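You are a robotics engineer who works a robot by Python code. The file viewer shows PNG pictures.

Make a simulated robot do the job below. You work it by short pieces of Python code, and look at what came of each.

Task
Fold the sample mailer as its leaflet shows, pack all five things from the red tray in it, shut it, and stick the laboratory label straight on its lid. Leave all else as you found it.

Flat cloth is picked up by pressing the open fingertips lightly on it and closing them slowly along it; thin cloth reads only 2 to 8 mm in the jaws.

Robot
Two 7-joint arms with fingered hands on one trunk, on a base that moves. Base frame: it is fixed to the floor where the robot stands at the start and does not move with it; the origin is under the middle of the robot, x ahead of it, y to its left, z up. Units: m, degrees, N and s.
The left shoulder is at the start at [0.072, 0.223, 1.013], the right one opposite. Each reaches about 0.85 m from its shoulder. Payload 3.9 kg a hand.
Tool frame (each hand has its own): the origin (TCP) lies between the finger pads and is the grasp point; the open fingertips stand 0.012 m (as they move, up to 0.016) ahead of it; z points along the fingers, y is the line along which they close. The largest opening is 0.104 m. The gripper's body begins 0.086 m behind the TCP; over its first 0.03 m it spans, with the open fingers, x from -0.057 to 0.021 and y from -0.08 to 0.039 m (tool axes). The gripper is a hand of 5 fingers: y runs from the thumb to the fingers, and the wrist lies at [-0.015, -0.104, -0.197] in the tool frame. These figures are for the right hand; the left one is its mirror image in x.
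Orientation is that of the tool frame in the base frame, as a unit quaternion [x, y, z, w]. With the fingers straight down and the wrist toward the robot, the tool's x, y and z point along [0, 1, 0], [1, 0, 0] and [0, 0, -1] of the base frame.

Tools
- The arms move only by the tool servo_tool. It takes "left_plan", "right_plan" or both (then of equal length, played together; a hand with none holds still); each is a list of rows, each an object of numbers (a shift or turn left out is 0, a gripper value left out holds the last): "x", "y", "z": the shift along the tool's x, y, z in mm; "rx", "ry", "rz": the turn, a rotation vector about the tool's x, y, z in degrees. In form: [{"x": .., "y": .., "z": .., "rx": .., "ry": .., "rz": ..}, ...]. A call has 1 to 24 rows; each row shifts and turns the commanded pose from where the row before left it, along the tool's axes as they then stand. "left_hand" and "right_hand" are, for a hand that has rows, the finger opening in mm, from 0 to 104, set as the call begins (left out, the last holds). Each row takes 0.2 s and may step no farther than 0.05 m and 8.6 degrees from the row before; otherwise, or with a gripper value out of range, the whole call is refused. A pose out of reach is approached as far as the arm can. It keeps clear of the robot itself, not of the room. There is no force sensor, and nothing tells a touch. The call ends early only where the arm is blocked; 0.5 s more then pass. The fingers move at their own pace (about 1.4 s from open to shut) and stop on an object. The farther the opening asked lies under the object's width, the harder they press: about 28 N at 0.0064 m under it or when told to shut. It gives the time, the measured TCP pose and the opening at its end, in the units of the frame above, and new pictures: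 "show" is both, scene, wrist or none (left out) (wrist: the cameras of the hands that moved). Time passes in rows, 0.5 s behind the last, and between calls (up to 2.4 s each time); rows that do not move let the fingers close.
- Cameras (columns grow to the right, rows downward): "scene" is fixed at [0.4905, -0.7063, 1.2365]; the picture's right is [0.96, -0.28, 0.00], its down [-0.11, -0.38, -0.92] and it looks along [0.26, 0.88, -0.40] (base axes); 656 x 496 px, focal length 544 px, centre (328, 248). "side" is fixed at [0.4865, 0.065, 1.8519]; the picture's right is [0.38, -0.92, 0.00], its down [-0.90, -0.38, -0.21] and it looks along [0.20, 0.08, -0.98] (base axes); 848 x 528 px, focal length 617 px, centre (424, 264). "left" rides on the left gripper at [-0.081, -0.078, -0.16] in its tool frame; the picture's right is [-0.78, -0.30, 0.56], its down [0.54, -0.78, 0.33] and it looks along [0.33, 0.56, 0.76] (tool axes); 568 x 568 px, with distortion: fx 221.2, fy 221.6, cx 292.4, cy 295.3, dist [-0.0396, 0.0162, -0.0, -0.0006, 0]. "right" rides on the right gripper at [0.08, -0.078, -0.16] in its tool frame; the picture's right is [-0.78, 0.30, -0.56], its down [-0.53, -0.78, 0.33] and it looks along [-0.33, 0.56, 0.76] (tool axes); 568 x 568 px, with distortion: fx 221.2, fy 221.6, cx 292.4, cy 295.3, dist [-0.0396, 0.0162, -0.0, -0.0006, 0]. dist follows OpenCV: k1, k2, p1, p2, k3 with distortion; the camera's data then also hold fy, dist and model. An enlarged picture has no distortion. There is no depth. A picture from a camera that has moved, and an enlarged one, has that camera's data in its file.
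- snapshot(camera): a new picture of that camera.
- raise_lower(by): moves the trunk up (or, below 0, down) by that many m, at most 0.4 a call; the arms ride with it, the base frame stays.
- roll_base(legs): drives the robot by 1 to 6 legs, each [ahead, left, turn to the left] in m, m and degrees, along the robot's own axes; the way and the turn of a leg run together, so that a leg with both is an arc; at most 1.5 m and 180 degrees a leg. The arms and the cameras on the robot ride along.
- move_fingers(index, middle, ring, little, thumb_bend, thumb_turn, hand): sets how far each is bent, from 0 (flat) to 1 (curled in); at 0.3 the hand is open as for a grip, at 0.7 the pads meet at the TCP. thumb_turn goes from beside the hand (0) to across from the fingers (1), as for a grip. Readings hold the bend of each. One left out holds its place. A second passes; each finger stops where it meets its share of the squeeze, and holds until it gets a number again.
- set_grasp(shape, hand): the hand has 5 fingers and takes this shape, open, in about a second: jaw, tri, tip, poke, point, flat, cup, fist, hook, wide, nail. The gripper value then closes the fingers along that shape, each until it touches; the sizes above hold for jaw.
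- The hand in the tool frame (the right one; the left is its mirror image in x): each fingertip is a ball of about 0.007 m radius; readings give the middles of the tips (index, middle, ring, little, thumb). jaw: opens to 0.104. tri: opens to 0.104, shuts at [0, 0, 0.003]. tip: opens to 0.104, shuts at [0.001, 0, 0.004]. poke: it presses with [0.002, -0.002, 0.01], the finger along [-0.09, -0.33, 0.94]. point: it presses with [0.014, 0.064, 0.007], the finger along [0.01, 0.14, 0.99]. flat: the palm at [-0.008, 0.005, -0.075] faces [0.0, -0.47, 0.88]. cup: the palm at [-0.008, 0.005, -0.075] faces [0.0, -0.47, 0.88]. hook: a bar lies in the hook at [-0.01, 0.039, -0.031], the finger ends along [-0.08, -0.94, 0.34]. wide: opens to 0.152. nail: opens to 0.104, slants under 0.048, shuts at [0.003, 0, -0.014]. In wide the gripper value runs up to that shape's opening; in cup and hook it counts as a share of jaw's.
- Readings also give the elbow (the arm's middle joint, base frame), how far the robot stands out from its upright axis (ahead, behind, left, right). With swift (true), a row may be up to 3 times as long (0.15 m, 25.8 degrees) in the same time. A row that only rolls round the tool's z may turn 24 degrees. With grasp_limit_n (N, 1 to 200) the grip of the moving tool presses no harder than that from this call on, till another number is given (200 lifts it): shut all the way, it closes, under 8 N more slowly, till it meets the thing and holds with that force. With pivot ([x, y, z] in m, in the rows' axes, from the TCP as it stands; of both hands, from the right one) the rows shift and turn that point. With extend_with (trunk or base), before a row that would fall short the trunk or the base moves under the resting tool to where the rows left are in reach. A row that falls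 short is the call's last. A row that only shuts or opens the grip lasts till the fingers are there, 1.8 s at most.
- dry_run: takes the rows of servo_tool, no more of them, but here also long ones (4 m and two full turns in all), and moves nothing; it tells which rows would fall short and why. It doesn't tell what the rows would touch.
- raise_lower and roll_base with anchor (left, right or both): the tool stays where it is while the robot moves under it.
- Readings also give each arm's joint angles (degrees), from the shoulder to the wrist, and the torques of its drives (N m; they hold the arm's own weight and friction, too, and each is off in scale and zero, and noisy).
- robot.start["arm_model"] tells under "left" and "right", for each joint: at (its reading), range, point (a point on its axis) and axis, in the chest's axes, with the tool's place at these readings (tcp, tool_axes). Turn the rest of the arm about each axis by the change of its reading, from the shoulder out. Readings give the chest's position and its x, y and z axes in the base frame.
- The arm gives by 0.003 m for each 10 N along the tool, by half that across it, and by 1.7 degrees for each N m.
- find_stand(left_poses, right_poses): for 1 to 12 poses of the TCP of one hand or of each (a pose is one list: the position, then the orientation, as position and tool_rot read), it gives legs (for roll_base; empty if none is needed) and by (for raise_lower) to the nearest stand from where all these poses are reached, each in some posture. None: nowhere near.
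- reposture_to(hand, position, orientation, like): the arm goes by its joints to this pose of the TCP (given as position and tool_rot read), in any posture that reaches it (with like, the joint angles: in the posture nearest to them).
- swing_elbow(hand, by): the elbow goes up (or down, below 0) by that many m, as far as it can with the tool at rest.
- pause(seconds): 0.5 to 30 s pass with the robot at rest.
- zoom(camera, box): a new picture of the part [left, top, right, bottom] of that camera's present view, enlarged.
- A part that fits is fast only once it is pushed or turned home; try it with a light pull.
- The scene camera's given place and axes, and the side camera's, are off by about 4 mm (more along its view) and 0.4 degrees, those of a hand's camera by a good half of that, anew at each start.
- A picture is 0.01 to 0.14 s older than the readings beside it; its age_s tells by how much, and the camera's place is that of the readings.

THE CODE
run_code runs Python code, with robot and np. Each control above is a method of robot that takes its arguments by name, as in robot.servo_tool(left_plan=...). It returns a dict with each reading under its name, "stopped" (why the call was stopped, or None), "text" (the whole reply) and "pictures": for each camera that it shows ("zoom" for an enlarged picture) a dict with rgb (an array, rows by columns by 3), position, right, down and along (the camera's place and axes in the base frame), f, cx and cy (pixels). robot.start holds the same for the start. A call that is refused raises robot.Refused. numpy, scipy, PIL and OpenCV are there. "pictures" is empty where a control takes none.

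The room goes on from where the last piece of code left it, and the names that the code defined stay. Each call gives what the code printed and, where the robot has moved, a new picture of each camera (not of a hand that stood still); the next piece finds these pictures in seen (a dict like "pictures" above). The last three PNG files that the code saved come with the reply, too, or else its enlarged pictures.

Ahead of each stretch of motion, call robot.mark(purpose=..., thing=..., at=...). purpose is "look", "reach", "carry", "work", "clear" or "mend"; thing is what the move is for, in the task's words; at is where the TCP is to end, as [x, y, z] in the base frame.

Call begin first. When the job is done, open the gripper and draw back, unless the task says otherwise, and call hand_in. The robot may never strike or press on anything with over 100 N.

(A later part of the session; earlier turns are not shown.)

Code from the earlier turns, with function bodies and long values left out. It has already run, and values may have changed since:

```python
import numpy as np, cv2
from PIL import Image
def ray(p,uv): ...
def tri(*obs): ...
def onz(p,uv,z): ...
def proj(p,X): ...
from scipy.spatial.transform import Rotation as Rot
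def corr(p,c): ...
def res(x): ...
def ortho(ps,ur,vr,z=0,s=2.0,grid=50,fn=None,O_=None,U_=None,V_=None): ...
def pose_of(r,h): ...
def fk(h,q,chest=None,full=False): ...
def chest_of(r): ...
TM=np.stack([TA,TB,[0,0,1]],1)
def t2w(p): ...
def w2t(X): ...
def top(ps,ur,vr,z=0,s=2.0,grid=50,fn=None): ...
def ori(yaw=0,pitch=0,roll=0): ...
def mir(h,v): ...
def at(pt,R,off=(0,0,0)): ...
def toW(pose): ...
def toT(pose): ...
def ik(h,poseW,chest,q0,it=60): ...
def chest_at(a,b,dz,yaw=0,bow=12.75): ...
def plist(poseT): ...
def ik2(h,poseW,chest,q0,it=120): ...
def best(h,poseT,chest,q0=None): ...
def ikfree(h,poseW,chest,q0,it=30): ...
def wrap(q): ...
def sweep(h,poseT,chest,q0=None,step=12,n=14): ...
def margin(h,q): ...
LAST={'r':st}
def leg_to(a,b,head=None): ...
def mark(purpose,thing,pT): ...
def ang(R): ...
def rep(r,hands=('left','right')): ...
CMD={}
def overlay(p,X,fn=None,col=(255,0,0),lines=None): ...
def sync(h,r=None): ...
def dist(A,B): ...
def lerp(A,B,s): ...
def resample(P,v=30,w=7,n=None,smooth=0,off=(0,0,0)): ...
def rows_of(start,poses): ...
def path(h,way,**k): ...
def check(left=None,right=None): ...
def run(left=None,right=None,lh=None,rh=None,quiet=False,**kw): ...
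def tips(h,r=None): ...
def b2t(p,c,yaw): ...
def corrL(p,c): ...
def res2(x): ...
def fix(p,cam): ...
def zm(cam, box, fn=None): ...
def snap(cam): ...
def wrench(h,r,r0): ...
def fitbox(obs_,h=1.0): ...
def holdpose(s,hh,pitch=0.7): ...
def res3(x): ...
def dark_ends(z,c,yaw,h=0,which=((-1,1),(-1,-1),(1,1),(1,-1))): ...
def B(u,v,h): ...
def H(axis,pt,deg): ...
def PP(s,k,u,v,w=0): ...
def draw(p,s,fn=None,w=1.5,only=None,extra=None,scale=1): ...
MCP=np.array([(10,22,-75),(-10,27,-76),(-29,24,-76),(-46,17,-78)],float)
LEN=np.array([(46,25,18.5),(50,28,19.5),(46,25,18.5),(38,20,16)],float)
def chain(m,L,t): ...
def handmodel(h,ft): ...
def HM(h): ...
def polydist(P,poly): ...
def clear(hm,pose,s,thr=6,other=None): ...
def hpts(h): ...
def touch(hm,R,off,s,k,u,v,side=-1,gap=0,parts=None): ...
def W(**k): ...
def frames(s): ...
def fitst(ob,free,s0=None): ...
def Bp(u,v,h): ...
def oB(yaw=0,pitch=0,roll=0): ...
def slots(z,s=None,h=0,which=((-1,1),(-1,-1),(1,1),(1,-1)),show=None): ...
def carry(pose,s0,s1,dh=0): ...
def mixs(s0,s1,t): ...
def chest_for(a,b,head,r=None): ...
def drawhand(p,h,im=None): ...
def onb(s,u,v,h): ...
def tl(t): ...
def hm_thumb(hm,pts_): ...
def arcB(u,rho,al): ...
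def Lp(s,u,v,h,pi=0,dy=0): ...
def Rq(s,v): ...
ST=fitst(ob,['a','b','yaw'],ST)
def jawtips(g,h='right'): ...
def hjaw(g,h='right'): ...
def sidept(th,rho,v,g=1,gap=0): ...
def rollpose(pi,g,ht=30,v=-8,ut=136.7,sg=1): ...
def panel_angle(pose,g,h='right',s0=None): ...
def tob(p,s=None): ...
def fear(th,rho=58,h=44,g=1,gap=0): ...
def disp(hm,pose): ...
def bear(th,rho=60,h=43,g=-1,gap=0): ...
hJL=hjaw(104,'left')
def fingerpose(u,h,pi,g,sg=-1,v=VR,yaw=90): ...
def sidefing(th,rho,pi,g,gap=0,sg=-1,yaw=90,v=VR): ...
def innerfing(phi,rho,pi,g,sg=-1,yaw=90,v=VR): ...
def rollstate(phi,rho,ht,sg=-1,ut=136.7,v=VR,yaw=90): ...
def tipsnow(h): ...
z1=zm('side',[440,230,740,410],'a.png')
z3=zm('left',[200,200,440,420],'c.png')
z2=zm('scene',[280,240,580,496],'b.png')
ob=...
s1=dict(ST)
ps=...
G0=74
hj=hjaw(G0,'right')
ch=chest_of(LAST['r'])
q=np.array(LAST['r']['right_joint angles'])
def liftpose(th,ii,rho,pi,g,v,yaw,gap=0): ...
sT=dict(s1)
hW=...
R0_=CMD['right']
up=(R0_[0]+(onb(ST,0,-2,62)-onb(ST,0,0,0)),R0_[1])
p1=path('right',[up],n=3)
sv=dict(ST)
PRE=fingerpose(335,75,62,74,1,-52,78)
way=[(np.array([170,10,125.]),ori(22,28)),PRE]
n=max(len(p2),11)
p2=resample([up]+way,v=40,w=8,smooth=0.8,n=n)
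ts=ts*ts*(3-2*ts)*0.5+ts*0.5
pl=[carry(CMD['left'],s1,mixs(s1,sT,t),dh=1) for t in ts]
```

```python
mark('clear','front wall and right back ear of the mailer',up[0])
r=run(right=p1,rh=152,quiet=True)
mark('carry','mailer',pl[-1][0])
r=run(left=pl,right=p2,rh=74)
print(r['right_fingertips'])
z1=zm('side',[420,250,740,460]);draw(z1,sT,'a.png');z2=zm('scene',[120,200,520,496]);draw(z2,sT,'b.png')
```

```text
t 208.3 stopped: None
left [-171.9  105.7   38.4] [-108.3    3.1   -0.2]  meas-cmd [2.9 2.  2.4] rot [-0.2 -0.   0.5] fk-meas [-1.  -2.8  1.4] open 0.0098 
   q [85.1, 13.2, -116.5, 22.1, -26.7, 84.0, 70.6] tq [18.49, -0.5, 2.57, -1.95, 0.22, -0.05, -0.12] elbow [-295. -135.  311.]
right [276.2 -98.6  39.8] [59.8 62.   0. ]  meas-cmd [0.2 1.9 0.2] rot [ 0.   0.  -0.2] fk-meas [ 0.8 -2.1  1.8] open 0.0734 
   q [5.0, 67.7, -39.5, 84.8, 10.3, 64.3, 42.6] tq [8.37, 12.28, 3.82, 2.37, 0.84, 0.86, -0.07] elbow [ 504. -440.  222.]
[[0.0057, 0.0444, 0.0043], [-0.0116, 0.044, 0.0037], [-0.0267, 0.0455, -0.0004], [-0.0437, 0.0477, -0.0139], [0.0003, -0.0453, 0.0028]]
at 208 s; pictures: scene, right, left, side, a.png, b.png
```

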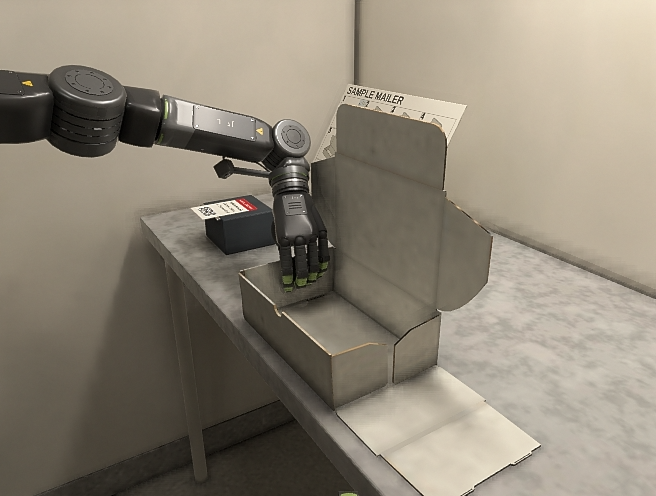

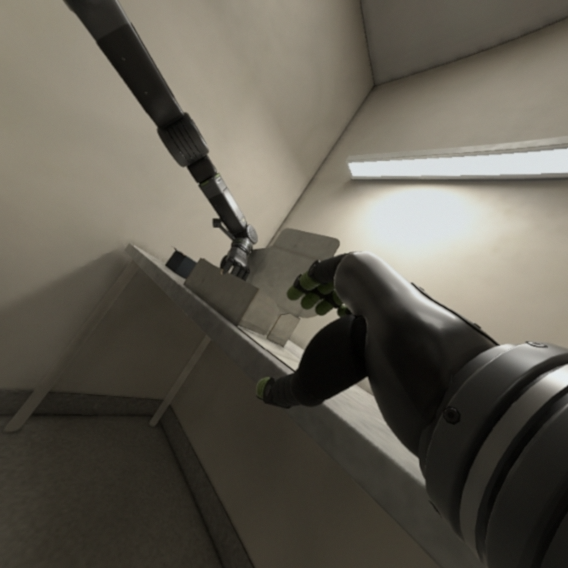

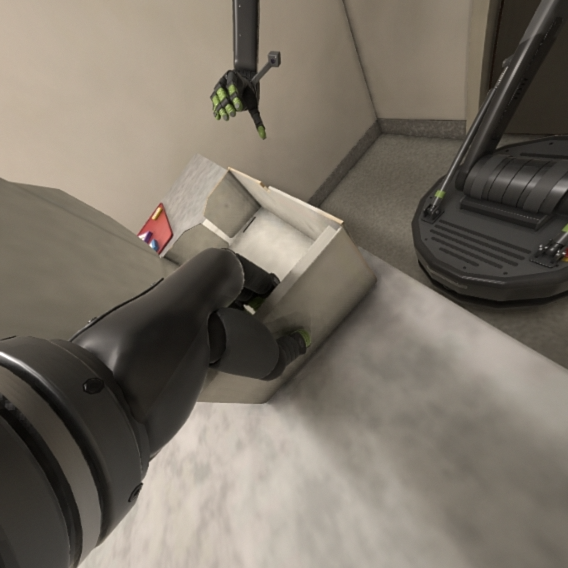

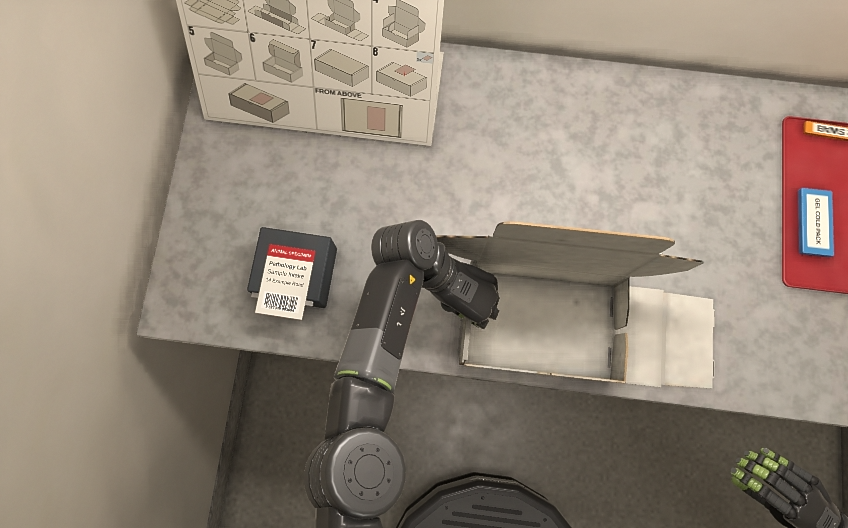

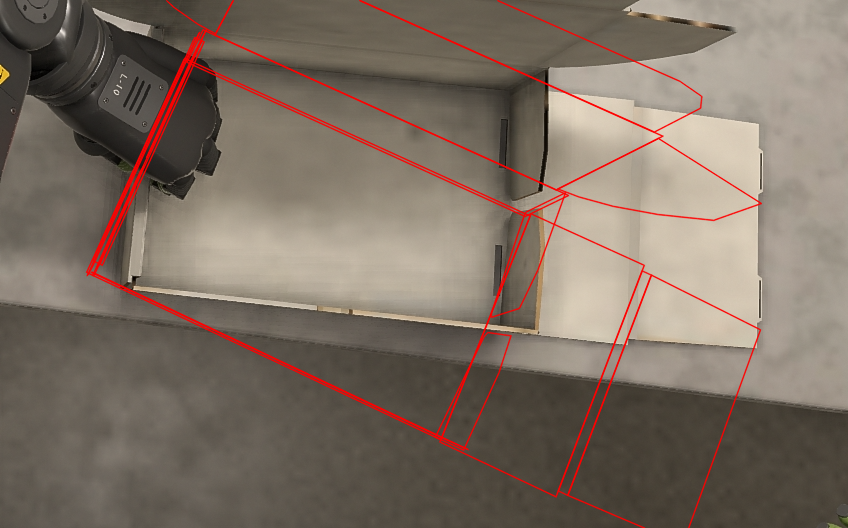

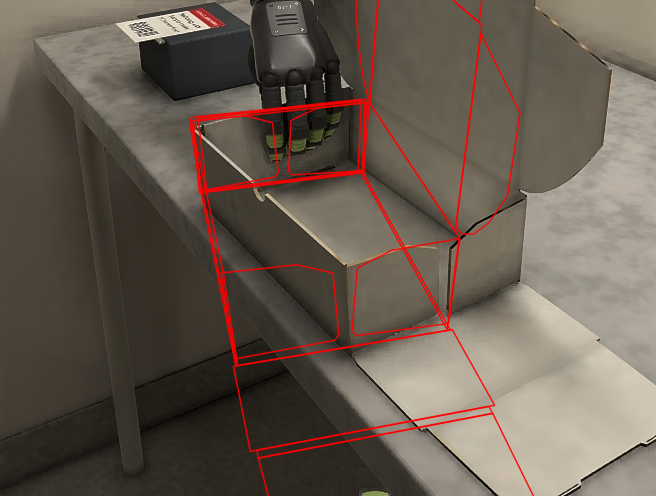

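```python
s0=W(a=-46,b=108,yaw=1)
s1=fitst(slots(z1,s0,which=((1,1),(1,-1)))+[(z1,(758,123),'IR',(294.3,75.4)),(z1,(757,348),'IR',(294.3,-75.4)),(z1,(134,288),'F',(-125.3,-162,0)),(z1,(538,332),'F',(125.3,-162,0)),(z1,(547,69),'B',(125.3,162,0))],['a','b','yaw','F','B'],s0)
ST.update(s1)
L0=CMD['left']
way=[L0,(L0[0]+[0,-4,30],ori(-102,3)),(L0[0]+[0,-14,72],ori(-92,3)),(onb(ST,-50,-70,118),oB(-48,2)),(onb(ST,45,-112,104),oB(-8,0))]
ps=resample([L0]+way[1:],v=[16,26,40,40],w=8.2,smooth=0.5)
ps=[L0]+ps
for p in ps: print(np.round(tob(p[0])),clear(hJL,p,ST,10,(hjaw(74),CMD['right'])))
check(left=ps)
mark('clear','left side wall of the mailer',ps[-1][0])
r=run(left=ps,lh=104)
z1=zm('side',[420,250,740,460]);draw(z1,ST,'a.png');z2=zm('scene',[220,230,360,336],'b.png')
```

```text
{'a': -44.8, 'b': 105.5, 'yaw': 1.0, 'F': 86.2, 'B': 90.9} res mm [0.6 0.1 0.4 1.3 0.1 0.6 1.2]
[-130.    0.   36.] ['LL:wrist -6']
[-130.   -2.   52.] ['LL:wrist 4']
[-130.   -5.   70.] []
[-130.  -10.   94.] []
[-124.  -18.  108.] []
[-110.  -28.  111.] []
[-95. -38. 112.] []
[-80. -49. 114.] []
[-66. -59. 116.] []
[-51. -69. 117.] []
[-32. -78. 115.] []
[-13. -86. 113.] []
[  6. -95. 110.] []
[  26. -103.  107.] []
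[  45. -112.  104.] []
left left hand would fall short: row 12, 13, 14, 15 (row 12: joint 5, 7 at its end (1 is at the shoulder); short by 0.006 m and 2.0 degrees; another posture of the arm reaches the last pose; with extend_with the robot looks for a place from which the rows are in reach)
left 
t 214.7 stopped: None
left [-60.4  22.  112.7] [-33.5   1.5  -0.5]  meas-cmd [-62.5  27.7   8.7] rot [  1.2  -1.  -26.5] fk-meas [ 0.1 -0.6  1.9] open 0.1034 
   q [35.4, -3.1, -16.1, 106.1, -163.3, 100.0, 172.8] tq [13.42, -3.3, 1.09, 4.73, 0.05, -0.88, 0.07] elbow [-216. -262.   94.]
at 215 s; pictures: scene, left, side, a.png, b.png
```

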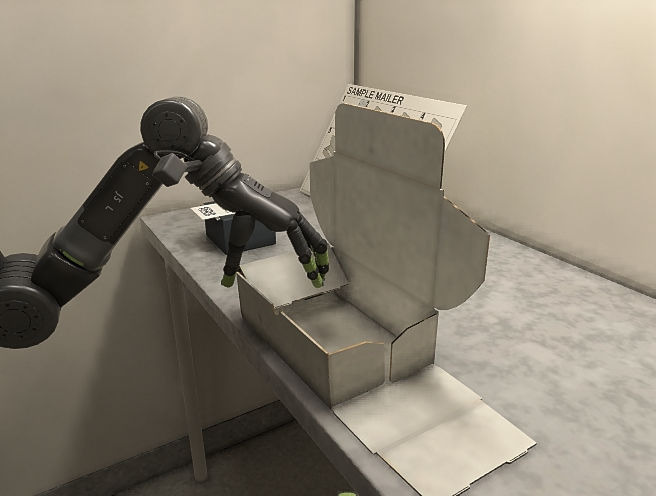

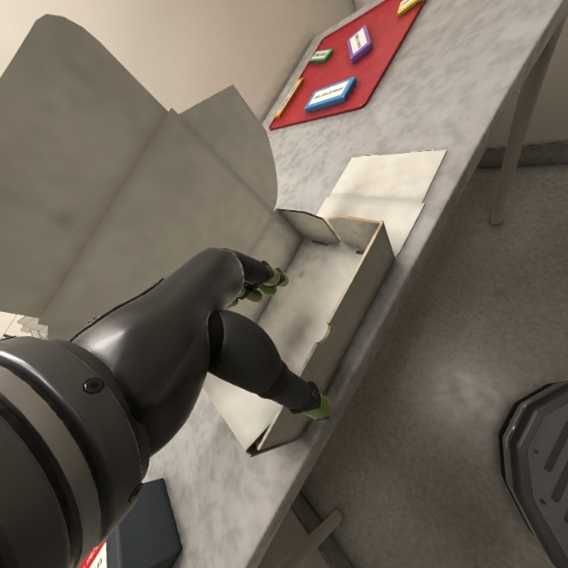

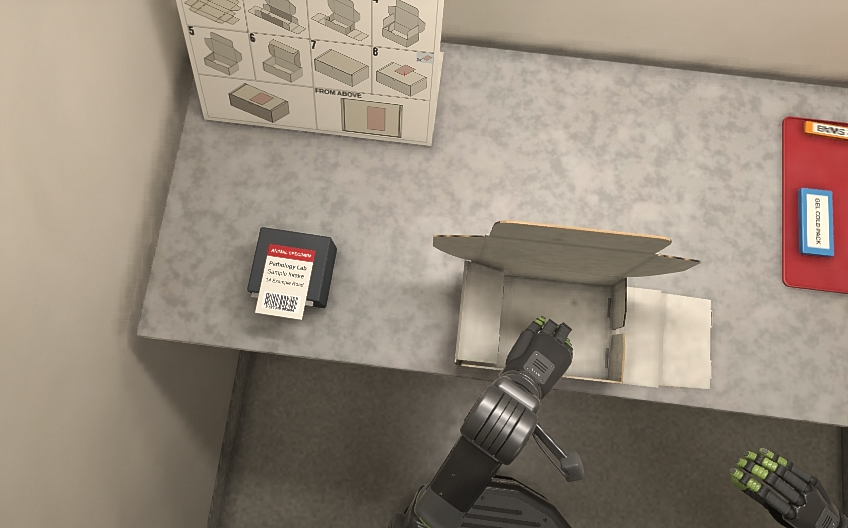

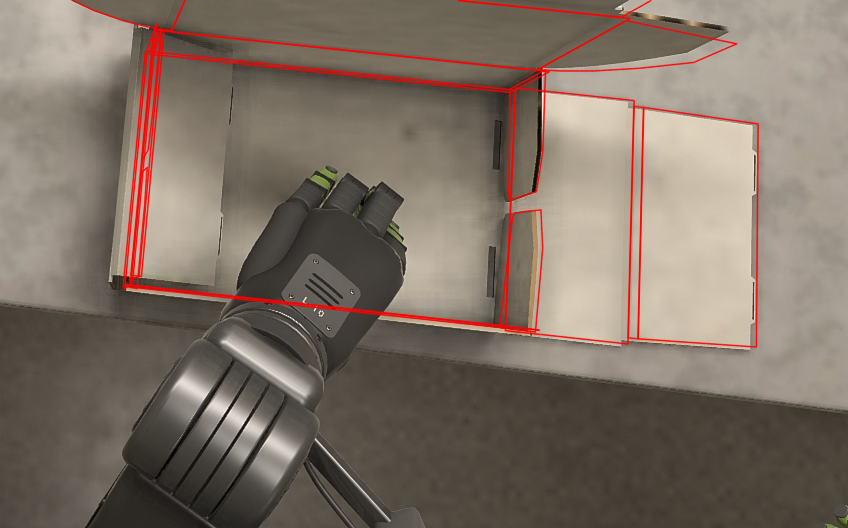

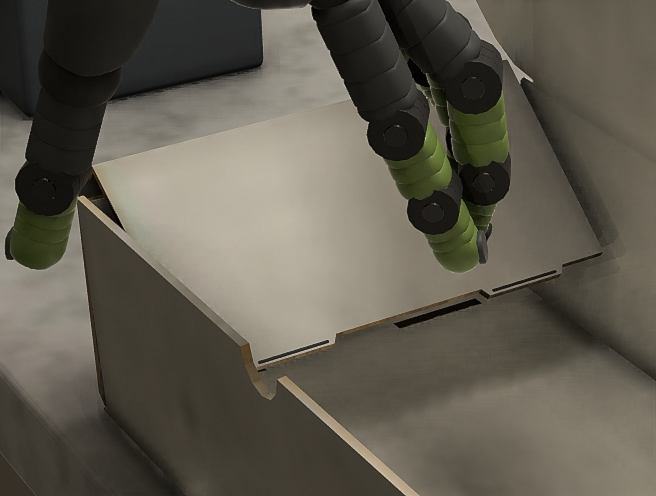

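```python
sync('left')
def check(left=None,right=None,strict=True):
    ok=True
    for h,ps in(('left',left),('right',right)):
        if ps:
            if len(ps)>24: ps=[ps[int(round(i))] for i in np.linspace(0,len(ps)-1,24)]
            t=robot.dry_run(**{h+'_plan':rows_of(CMD[h],ps)})['text'].split('\n')[0]
            if 'every row is in reach' not in t: ok=False;print(h,t)
    if strict and not ok: raise RuntimeError('out of reach')
    return ok
zm('side',[195,25,315,100],'a.png');zs=zm('scene',[232,262,312,322],'b.png');zl=zm('left',[225,400,305,480],'c.png')
```

```text
at 215 s; pictures: a.png, b.png, c.png
```

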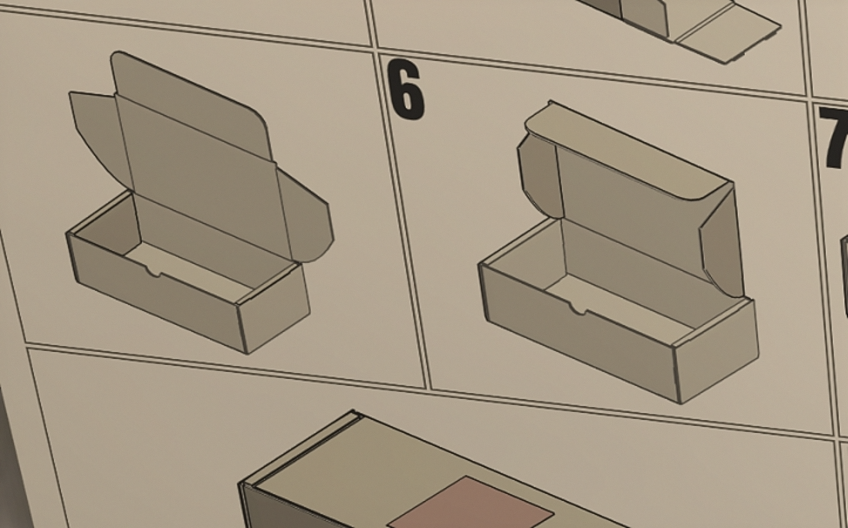

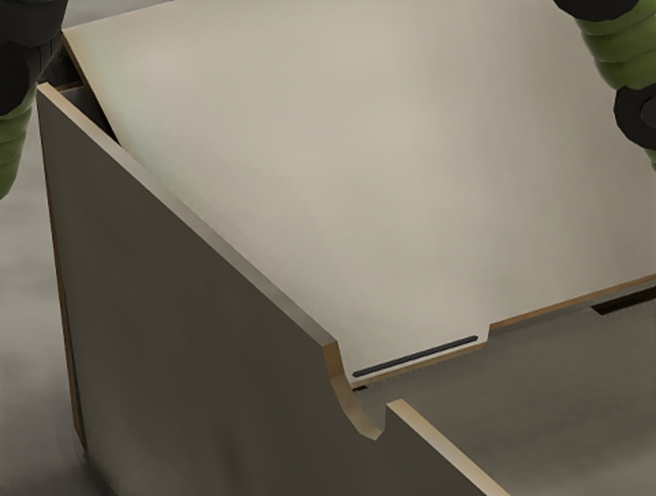

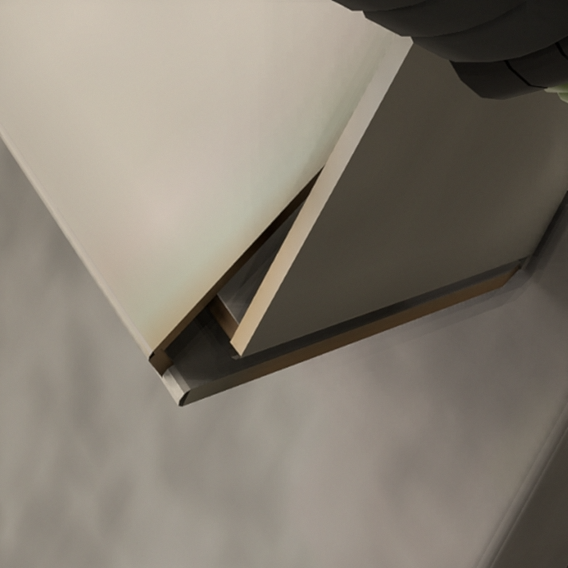

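```python
z1=zm('side',[440,245,560,385],'a.png')
s0=W(SL=85,IL=122,GL=45,F=88)
zz=zm('side',[420,250,740,460])
ob=slots(zz,s0,which=((1,1),(1,-1)))+[(zl,(182,405),'SL',(-209.4,-82.6,-1.5)),(zl,(151,355),'IL',(-216,-78.5,-1.5)),(zl,(238,356),'F',(-125.3,-162,0)),(zl,(526,262),'SL',(-128.2,-82.6,0)),
(zs,(64,31),'IL',(-216,-78.5,-1.5)),(zs,(41,83),'F',(-125.3,-162,0)),(zs,(490,325),'IL',(-294.3,-26.5,-1.5)),(zs,(83,455),'base',(-126.5,-82,0)),(z2,(602,252),'IL',(-294.3,75.4,-1.5)),(z2,(336,333),'IL',(-294.3,-26.5,-1.5)),(z2,(483,290),'IL',(-294.3,26.5,-1.5)),(z2,(510,62),'IL',(-216,78.5,-1.5)),(z2,(525,81),'B',(-125.3,162,0))]
s1=fitst(ob,['a','b','yaw','F','B','SL','GL','IL'],s0)
draw(zl,s1,'b.png',w=-1.5);draw(z2,s1,'c.png',w=-1.5)
```

```text
{'a': -49.3, 'b': 104.7, 'yaw': 0.7, 'F': 86.0, 'B': 90.1, 'SL': 85.1, 'GL': 34.0, 'IL': 132.8} res mm [0.7 0.6 0.2 0.6 2.  1.4 0.9 0.7 2.8 0.3 0.6 1.3 0.7 0.2]
at 215 s; pictures: a.png, b.png, c.png
```

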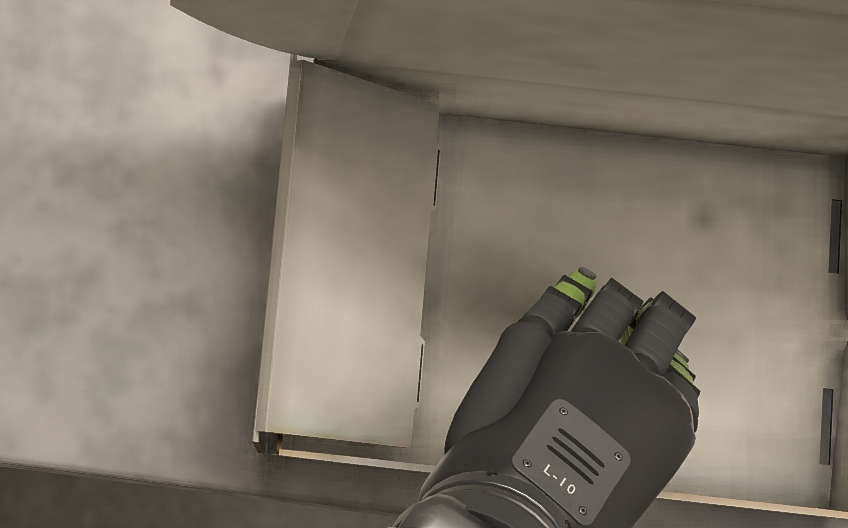

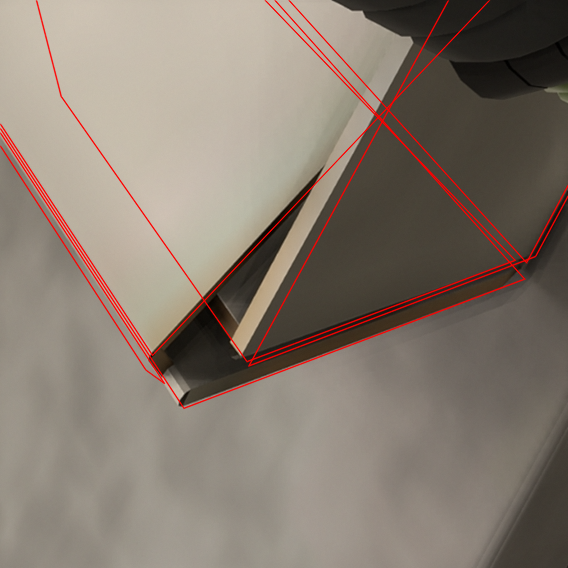

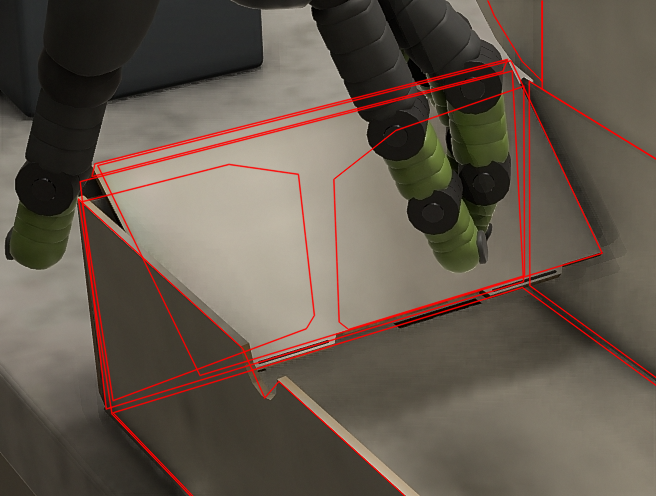

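```python
zl2=zm('left',[232,432,272,472],'a.png')
f=frames(s1)['base']
ims=[]
for vv in (-78.5,-82.6):
    O=t2w((f@np.array([0,vv,1.5,1]))[:3])
    ims.append(ortho([zl2],(-148,-112),(62,98),z=0,s=14,grid=5,O_=O,U_=TM@f[:3,0],V_=TM@f[:3,2]))
Image.fromarray(np.hstack(ims)).save('b.png')
print(tob(w2t(zl2['position']),s1))
```

```text
[   7.25981618 -193.95165596  267.65037627]
at 215 s; pictures: a.png, b.png
```

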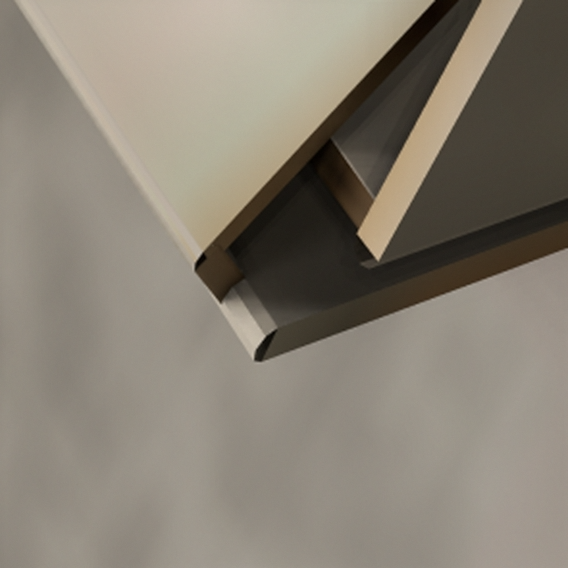

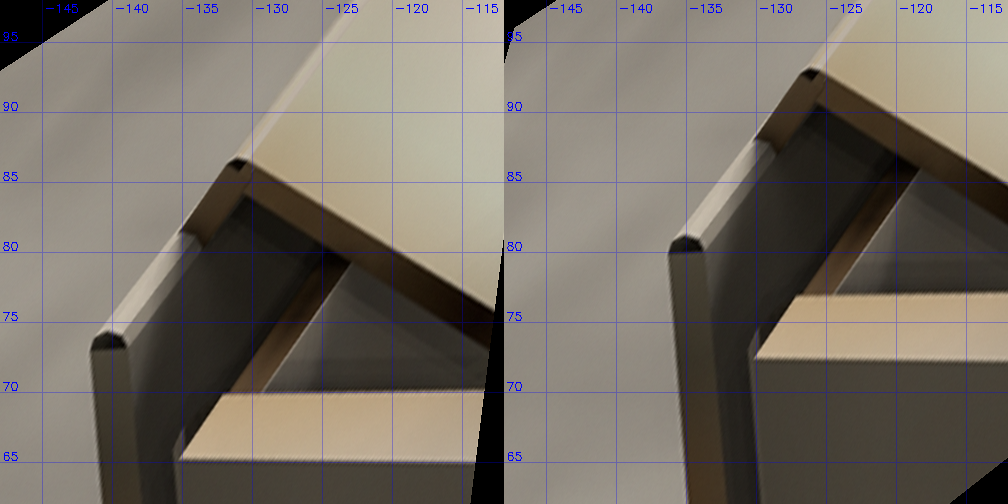

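```python
ST.update(s1);ST.update(GL=40,IL=125)
sc=snap('scene')
uv=proj(sc,t2w(PP(ST,'IR',296,43,0)))[0];print(uv)
zt=zm('scene',[uv[0]-22,uv[1]-16,uv[0]+22,uv[1]+16],'a.png')
sd=snap('side');uv=proj(sd,t2w(PP(ST,'IR',296,43,0)))[0]
zt2=zm('side',[uv[0]-24,uv[1]-15,uv[0]+24,uv[1]+15])
f=frames(ST)['base'];O=t2w((f@np.array([0,0,1.5,1]))[:3])
a_=ortho([zt],(285,305),(18,68),z=0,s=14,grid=5,O_=O,U_=TM@f[:3,0],V_=TM@f[:3,1])
b_=ortho([zt2],(285,305),(18,68),z=0,s=14,grid=5,O_=O,U_=TM@f[:3,0],V_=TM@f[:3,1])
uv=proj(sd,t2w(PP(ST,'base',121.5,-43,0)))[0];zt3=zm('side',[uv[0]-24,uv[1]-15,uv[0]+24,uv[1]+15])
c_=ortho([zt3],(112,132),(-68,-18),z=0,s=14,grid=5,O_=O,U_=TM@f[:3,0],V_=TM@f[:3,1])
Image.fromarray(np.hstack([a_,b_,c_])).save('b.png')
zm('scene',[272,295,322,325],'c.png')
```

```text
[517.38597864 457.07588815]
at 215 s; pictures: a.png, b.png, c.png
```

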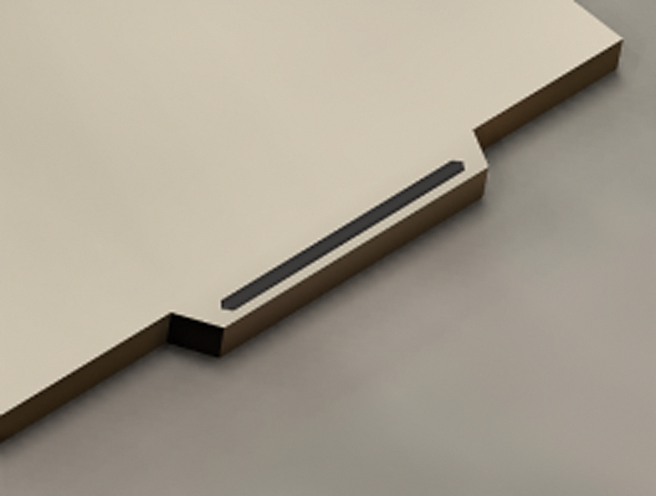

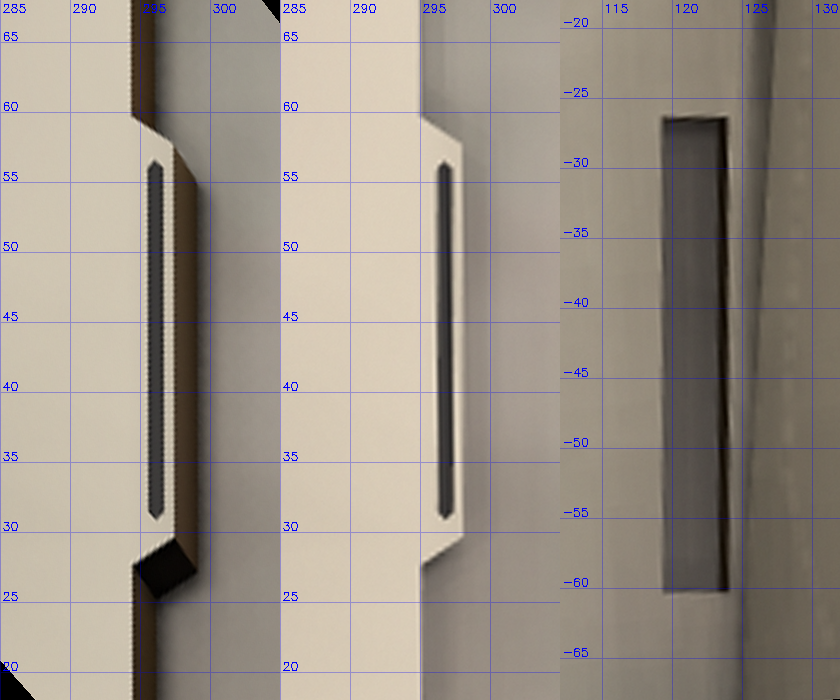

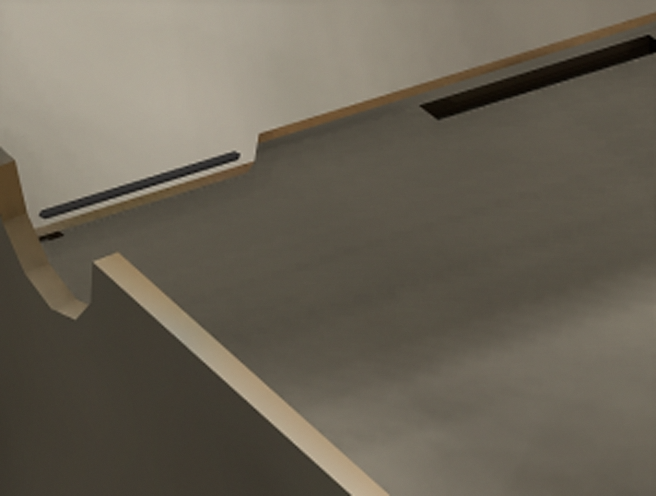

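```python
print(MCP,LEN)
ST.update(F=86.5,B=90,FL=88,BL=90)
# right: same span as before
Rw=oB(-22,12);T131=np.array([[5.6,71,-5],[-10.8,72,-4],[-27,71,-7],[-44,66,-26],[0.7,-72.5,-6]]);h131=handmodel('right',T131);gro=np.array([-2.6,71.5,-4.5])
PS_=at(onb(ST,126.5,24,71),Rw,gro)
print(np.round(tob(PS_[0]+T131@Rw.T)),clear(h131,PS_,ST,6))
wr=[(np.array([215,-45,105.]),ori(28,38)),(PS_[0]+[25,-8,62],oB(-12,16)),(PS_[0]+[0,0,34],Rw),PS_]
pr=path('right',wr,v=[40,36,20,11],w=8.2,smooth=0.5)
g0=64;hj=hjaw(g0,'left')
PL1=at(onb(ST,-141,-4,36),oB(-90,22),jawtips(g0,'left')[4])
wl=[(onb(ST,-85,-40,128),oB(-62,10)),(PL1[0]+[0,0,62],oB(-88,21)),(PL1[0]+[-1,0,22],PL1[1]),PL1]
pl=path('left',wl,v=[30,30,20,11],w=8.2,smooth=0.5,n=len(pr))
for a,b in zip(pl,pr): print(np.round(tob(a[0])),clear(hj,a,ST,8),disp(hj,a),'|',np.round(tob(b[0])),clear(h131,b,ST,6,(hj,a)))
check(left=pl,right=pr,strict=False)
for pi,ro,hh in ((15,0,12),(15,-10,16),(20,-10,16),(20,-12,18)):
    Rr=oB(-90,pi)@Rot.from_euler('y',ro,degrees=True).as_matrix();p=(onb(ST,-125,-4,hh),Rr)
    T=p[0]+jawtips(8,'left')@Rr.T;pal=[tob(p[0]+Rr@np.array([x,y,-75+0.534*(y-5)])) for x in(-10,8,35) for y in (15,28)]
    print(pi,ro,np.round(tob(T))[:,2],np.round(pal).tolist(),clear(hjaw(8,'left'),p,W(SL=90,GL=90,IL=180),8))
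```

```text
[[ 10.  22. -75.]
 [-10.  27. -76.]
 [-29.  24. -76.]
 [-46.  17. -78.]] [[46.  25.  18.5]
 [50.  28.  19.5]
 [46.  25.  18.5]
 [38.  20.  16. ]]
[[ 119.   27.   71.]
 [ 134.   21.   71.]
 [ 149.   14.   73.]
 [ 161.   -1.   91.]
 [  71. -106.   43.]] ['F:thP 3', 'BR:midT -1']
[-26. -74. 116.] [] [] | [ 311. -198.   52.] []
[-40. -66. 119.] [] [] | [ 299. -187.   65.] []
[-55. -58. 122.] [] [] | [ 287. -176.   78.] []
[-69. -50. 125.] [] [] | [ 275. -165.   91.] []
[-81. -41. 127.] [] [] | [ 262. -153.  103.] []
[-89. -34. 126.] [] [] | [ 240. -135.  106.] []
[-93. -27. 125.] [] [] | [ 215. -117.  108.] []
[-97. -20. 123.] [] [] | [191. -99. 109.] []
[-101.  -12.  121.] [] [] | [166. -80. 111.] []
[-105.   -6.  117.] ['GL:thT 7', 'IL:thT 7'] [] | [142. -62. 113.] []
[-107.   -4.  107.] ['SL:thT 1', 'GL:thT 1', 'IL:thT 2'] [] | [121. -47. 110.] []
[-107.   -4.   94.] ['FL:thT 8', 'SL:thT -1', 'GL:thT -0', 'IL:thT 5'] [] | [108. -42.  97.] []
[-107.   -4.   81.] ['FL:thT 6', 'SL:thT -0', 'GL:thT 3', 'IL:thP 7'] [] | [ 99. -39.  84.] []
[-107.   -4.   72.] ['FL:thT 6', 'SL:thT 0', 'GL:thP 4'] [] | [ 98. -39.  73.] []
[-107.   -4.   64.] ['FL:thT 6', 'SL:thT 1', 'GL:thP 6'] [] | [ 98. -39.  62.] ['BR:idxT 3']
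[-106.   -4.   57.] ['FL:thT 5', 'SL:thT 1', 'GL:thP 7', 'IL:midT 6'] [] | [ 98. -39.  52.] ['F:thP 3', 'BR:midT -1']
15 0 [10. 10. 14. 27.  5.] [[-129.0, -14.0, 83.0], [-114.0, -14.0, 80.0], [-129.0, 4.0, 83.0], [-114.0, 4.0, 80.0], [-129.0, 31.0, 83.0], [-114.0, 31.0, 80.0]] ['base:thT 1', 'BL:litP -3', 'FL:thT 1', 'SL:litP -4', 'GL:litP -9', 'IL:litP -9', 'table:thT 1']
15 -10 [15. 12. 13. 23.  9.] [[-129.0, -2.0, 88.0], [-114.0, -3.0, 85.0], [-128.0, 16.0, 85.0], [-114.0, 15.0, 82.0], [-127.0, 43.0, 80.0], [-112.0, 41.0, 77.0]] ['base:thT 4', 'BL:litP -5', 'FL:thT -0', 'SL:litP -5', 'GL:litP -9', 'IL:litP -9', 'table:thT 5']
20 -10 [16. 13. 15. 24.  8.] [[-135.0, -2.0, 87.0], [-120.0, -3.0, 85.0], [-134.0, 16.0, 84.0], [-119.0, 15.0, 82.0], [-132.0, 43.0, 80.0], [-118.0, 41.0, 78.0]] ['base:thT 3', 'BL:litP -9', 'FL:thT -1', 'SL:litP -9', 'GL:litP -9', 'IL:litP -10', 'table:thT 4']
20 -12 [18. 15. 16. 25. 10.] [[-135.0, 1.0, 89.0], [-120.0, -1.0, 87.0], [-134.0, 18.0, 86.0], [-119.0, 17.0, 84.0], [-132.0, 45.0, 80.0], [-117.0, 43.0, 78.0]] ['base:thT 5', 'BL:litP -9', 'FL:thT -1', 'SL:litP -9', 'GL:litP -9', 'IL:litP -9', 'table:thT 6']
at 215 s; pictures: scene, side
```

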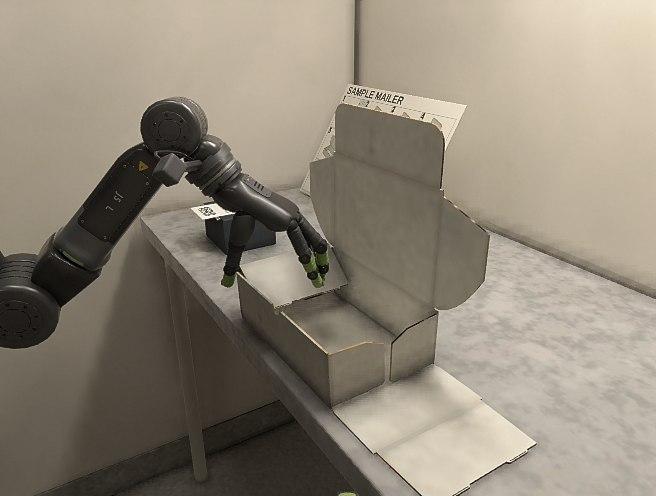

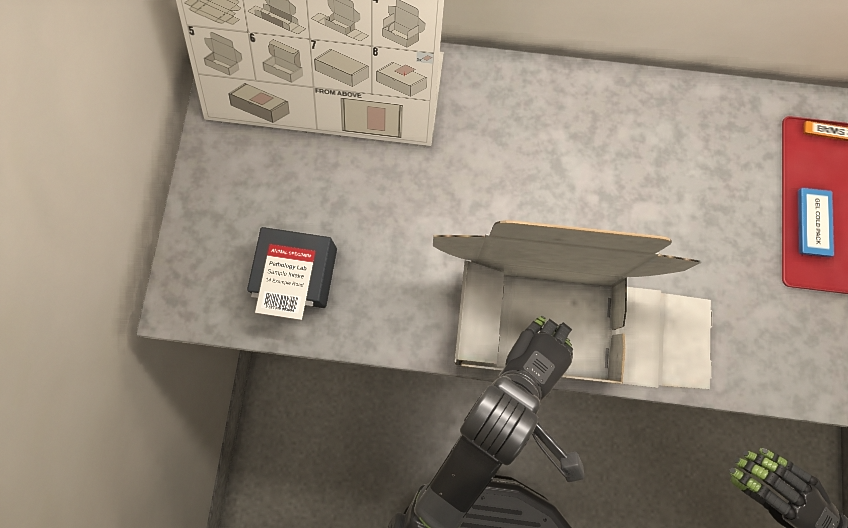

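```python
wl=[(onb(ST,-88,-40,130),oB(-62,10)),(PL1[0]+[-9,0,66],oB(-88,21)),(PL1[0]+[-7,0,22],PL1[1]),PL1]
pl=path('left',wl,v=[30,30,20,11],w=8.2,smooth=0.5,n=len(pr))
print([clear(hj,a,ST,5) for a in pl]);check(left=pl,right=pr)
mark('mend','inner panel of the left side wall',PL1[0])
r=run(left=pl,right=pr,lh=g0,rh=131)
print(np.round(tob(tips('left')),1));print(np.round(tob(tips('right')),1))
z1=zm('side',[420,250,740,460]);draw(z1,ST,'a.png');z3=zm('left',[160,120,420,380]);draw(z3,ST,'c.png',w=0)
```

```text
[[], [], [], [], [], [], [], [], [], [], [], [], [], ['SL:thT 4'], ['SL:thT 3'], ['SL:thT 1']]
t 219.1 stopped: None
left [-156.3   99.    55.9] [-89.3  22.   -0.1]  meas-cmd [-0.8 -0.4 -0.8] rot [-0.1  0.   0. ] fk-meas [ 0.1 -1.3  0.9] open 0.0637 
   q [54.5, 13.4, -10.1, 46.8, -104.4, 94.9, 96.1] tq [18.68, 1.67, 2.61, 5.93, 1.02, -0.16, 0.08] elbow [-310. -193.  182.]
right [50.5 67.6 51.8] [-21.3  12.   -0.3]  meas-cmd [1.2 0.8 0.1] rot [-0.1 -0.3  0. ] fk-meas [-0.4 -1.9  0.9] open 0.1311 
   q [36.6, 3.4, -41.7, 96.1, -17.9, -94.8, 56.2] tq [14.83, -2.46, 0.9, 5.09, -0.66, 0.48, -0.14] elbow [ 211. -264.   96.]
[[ -69.5   -9.9   66.4]
 [ -69.1    6.9   66.9]
 [ -69.9   22.7   69.9]
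 [ -73.    38.3   83.9]
 [-143.2   -4.9   37.6]]
[[ 119.5   28.7   72.5]
 [ 135.7   22.8   71.3]
 [ 150.8   15.9   75.4]
 [ 163.7    2.8   94.9]
 [  71.7 -106.2   43.4]]
at 219 s; pictures: scene, right, left, side, a.png, c.png
```

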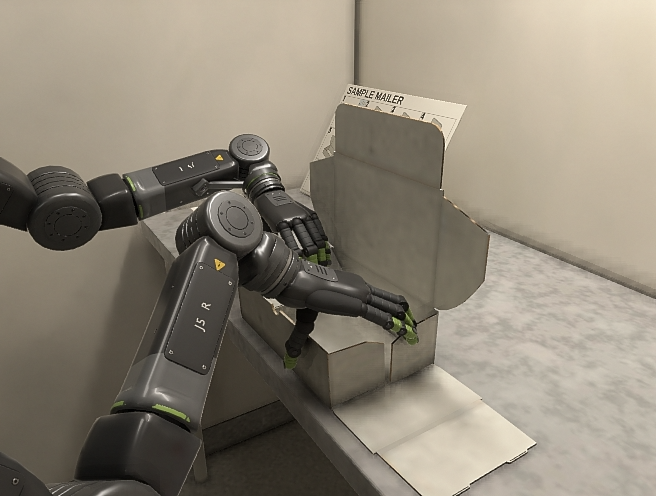

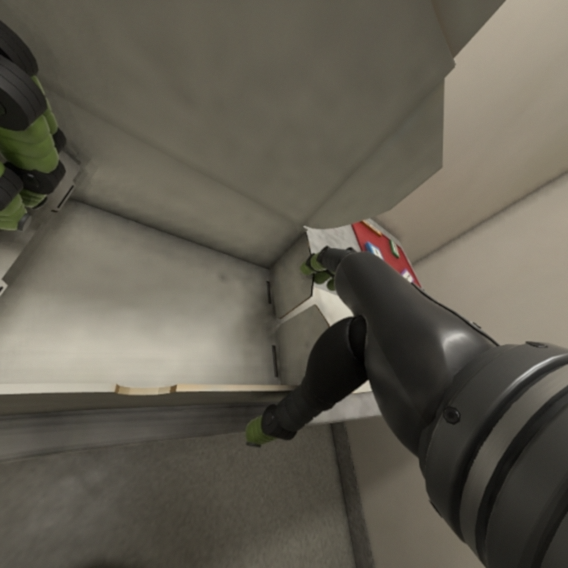

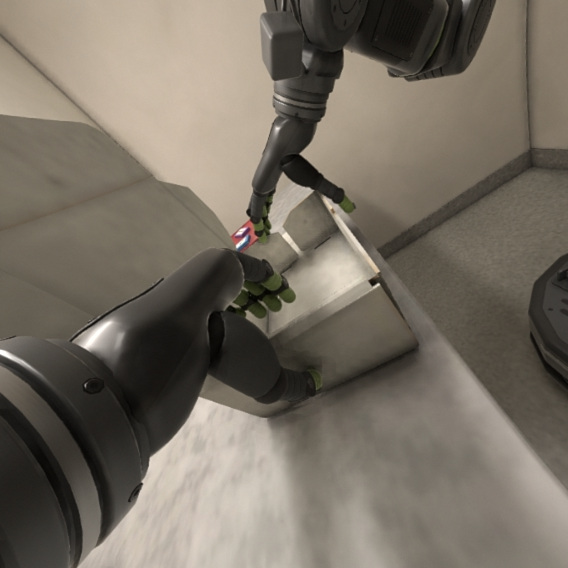

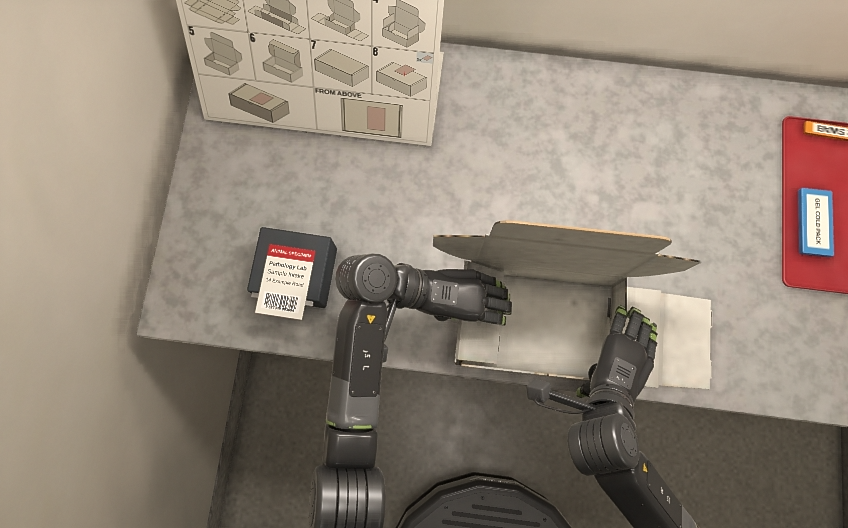

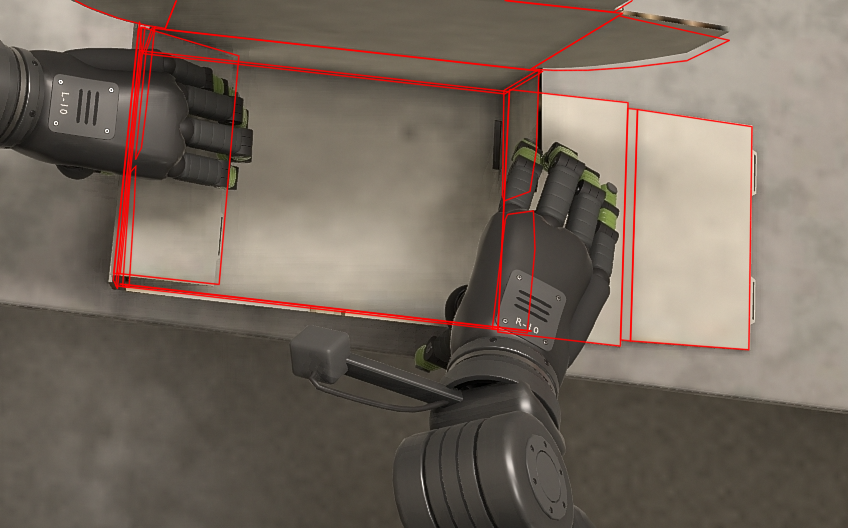

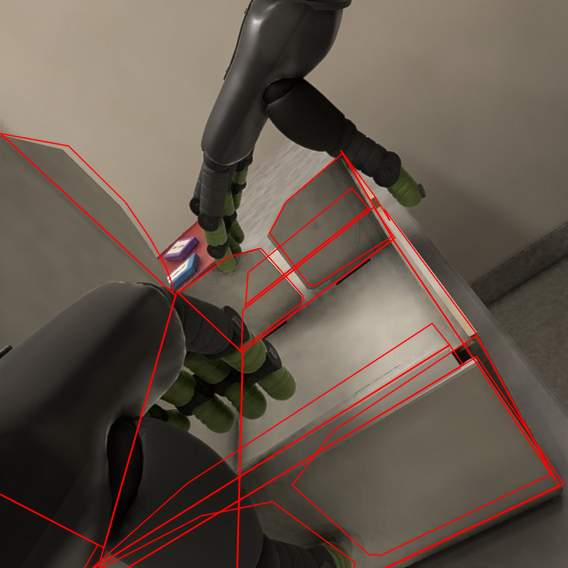

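```python
pR=(CMD['right'][0]+[0,0,-4],CMD['right'][1])
pA=at(onb(ST,-139,-4,38),oB(-90,6),jawtips(44,'left')[4])
pB=(onb(ST,-126,-4,34),oB(-90,2))
mark('work','inner panel of the left side wall',pB[0])
r=run(left=path('left',[pA],n=3),right=[pR],lh=44,quiet=True)
print(r['left_opening'],np.round(tob(tips('left')),1))
r=run(left=path('left',[pB],n=3)+[pB]*3,lh=0)
print(np.round(tob(tips('left')),1))
z1=zm('side',[420,250,740,460]);draw(z1,ST,'a.png');zb=zm('left',[310,230,400,320],'b.png');zc=zm('scene',[270,240,350,320],'c.png')
```

```text
0.0459 [[ -80.6   -9.9   45.3]
 [ -78.5    6.7   45.6]
 [ -83.8   22.4   50. ]
 [ -82.3   38.9   61.8]
 [-139.7   -4.7   41.5]]
t 222.1 stopped: None
left [-175.    99.2   34.8] [-89.5   2.3  -0.4]  meas-cmd [0.3 0.  0.8] rot [-0.4 -0.3 -0.2] fk-meas [-0.5 -1.2  0.5] open 0.0142 
   q [56.4, 14.5, -20.7, 51.5, -115.5, 94.2, 102.9] tq [18.02, 1.49, 2.62, 4.21, 0.25, -0.07, -0.01] elbow [-313. -191.  187.]
[[-114.2   -9.2   33.1]
 [-113.4    7.1   32.7]
 [-114.6   24.1   35. ]
 [-113.2   39.5   47.1]
 [-133.4   -4.3   34.4]]
at 222 s; pictures: scene, right, left, side, a.png, b.png, c.png
```

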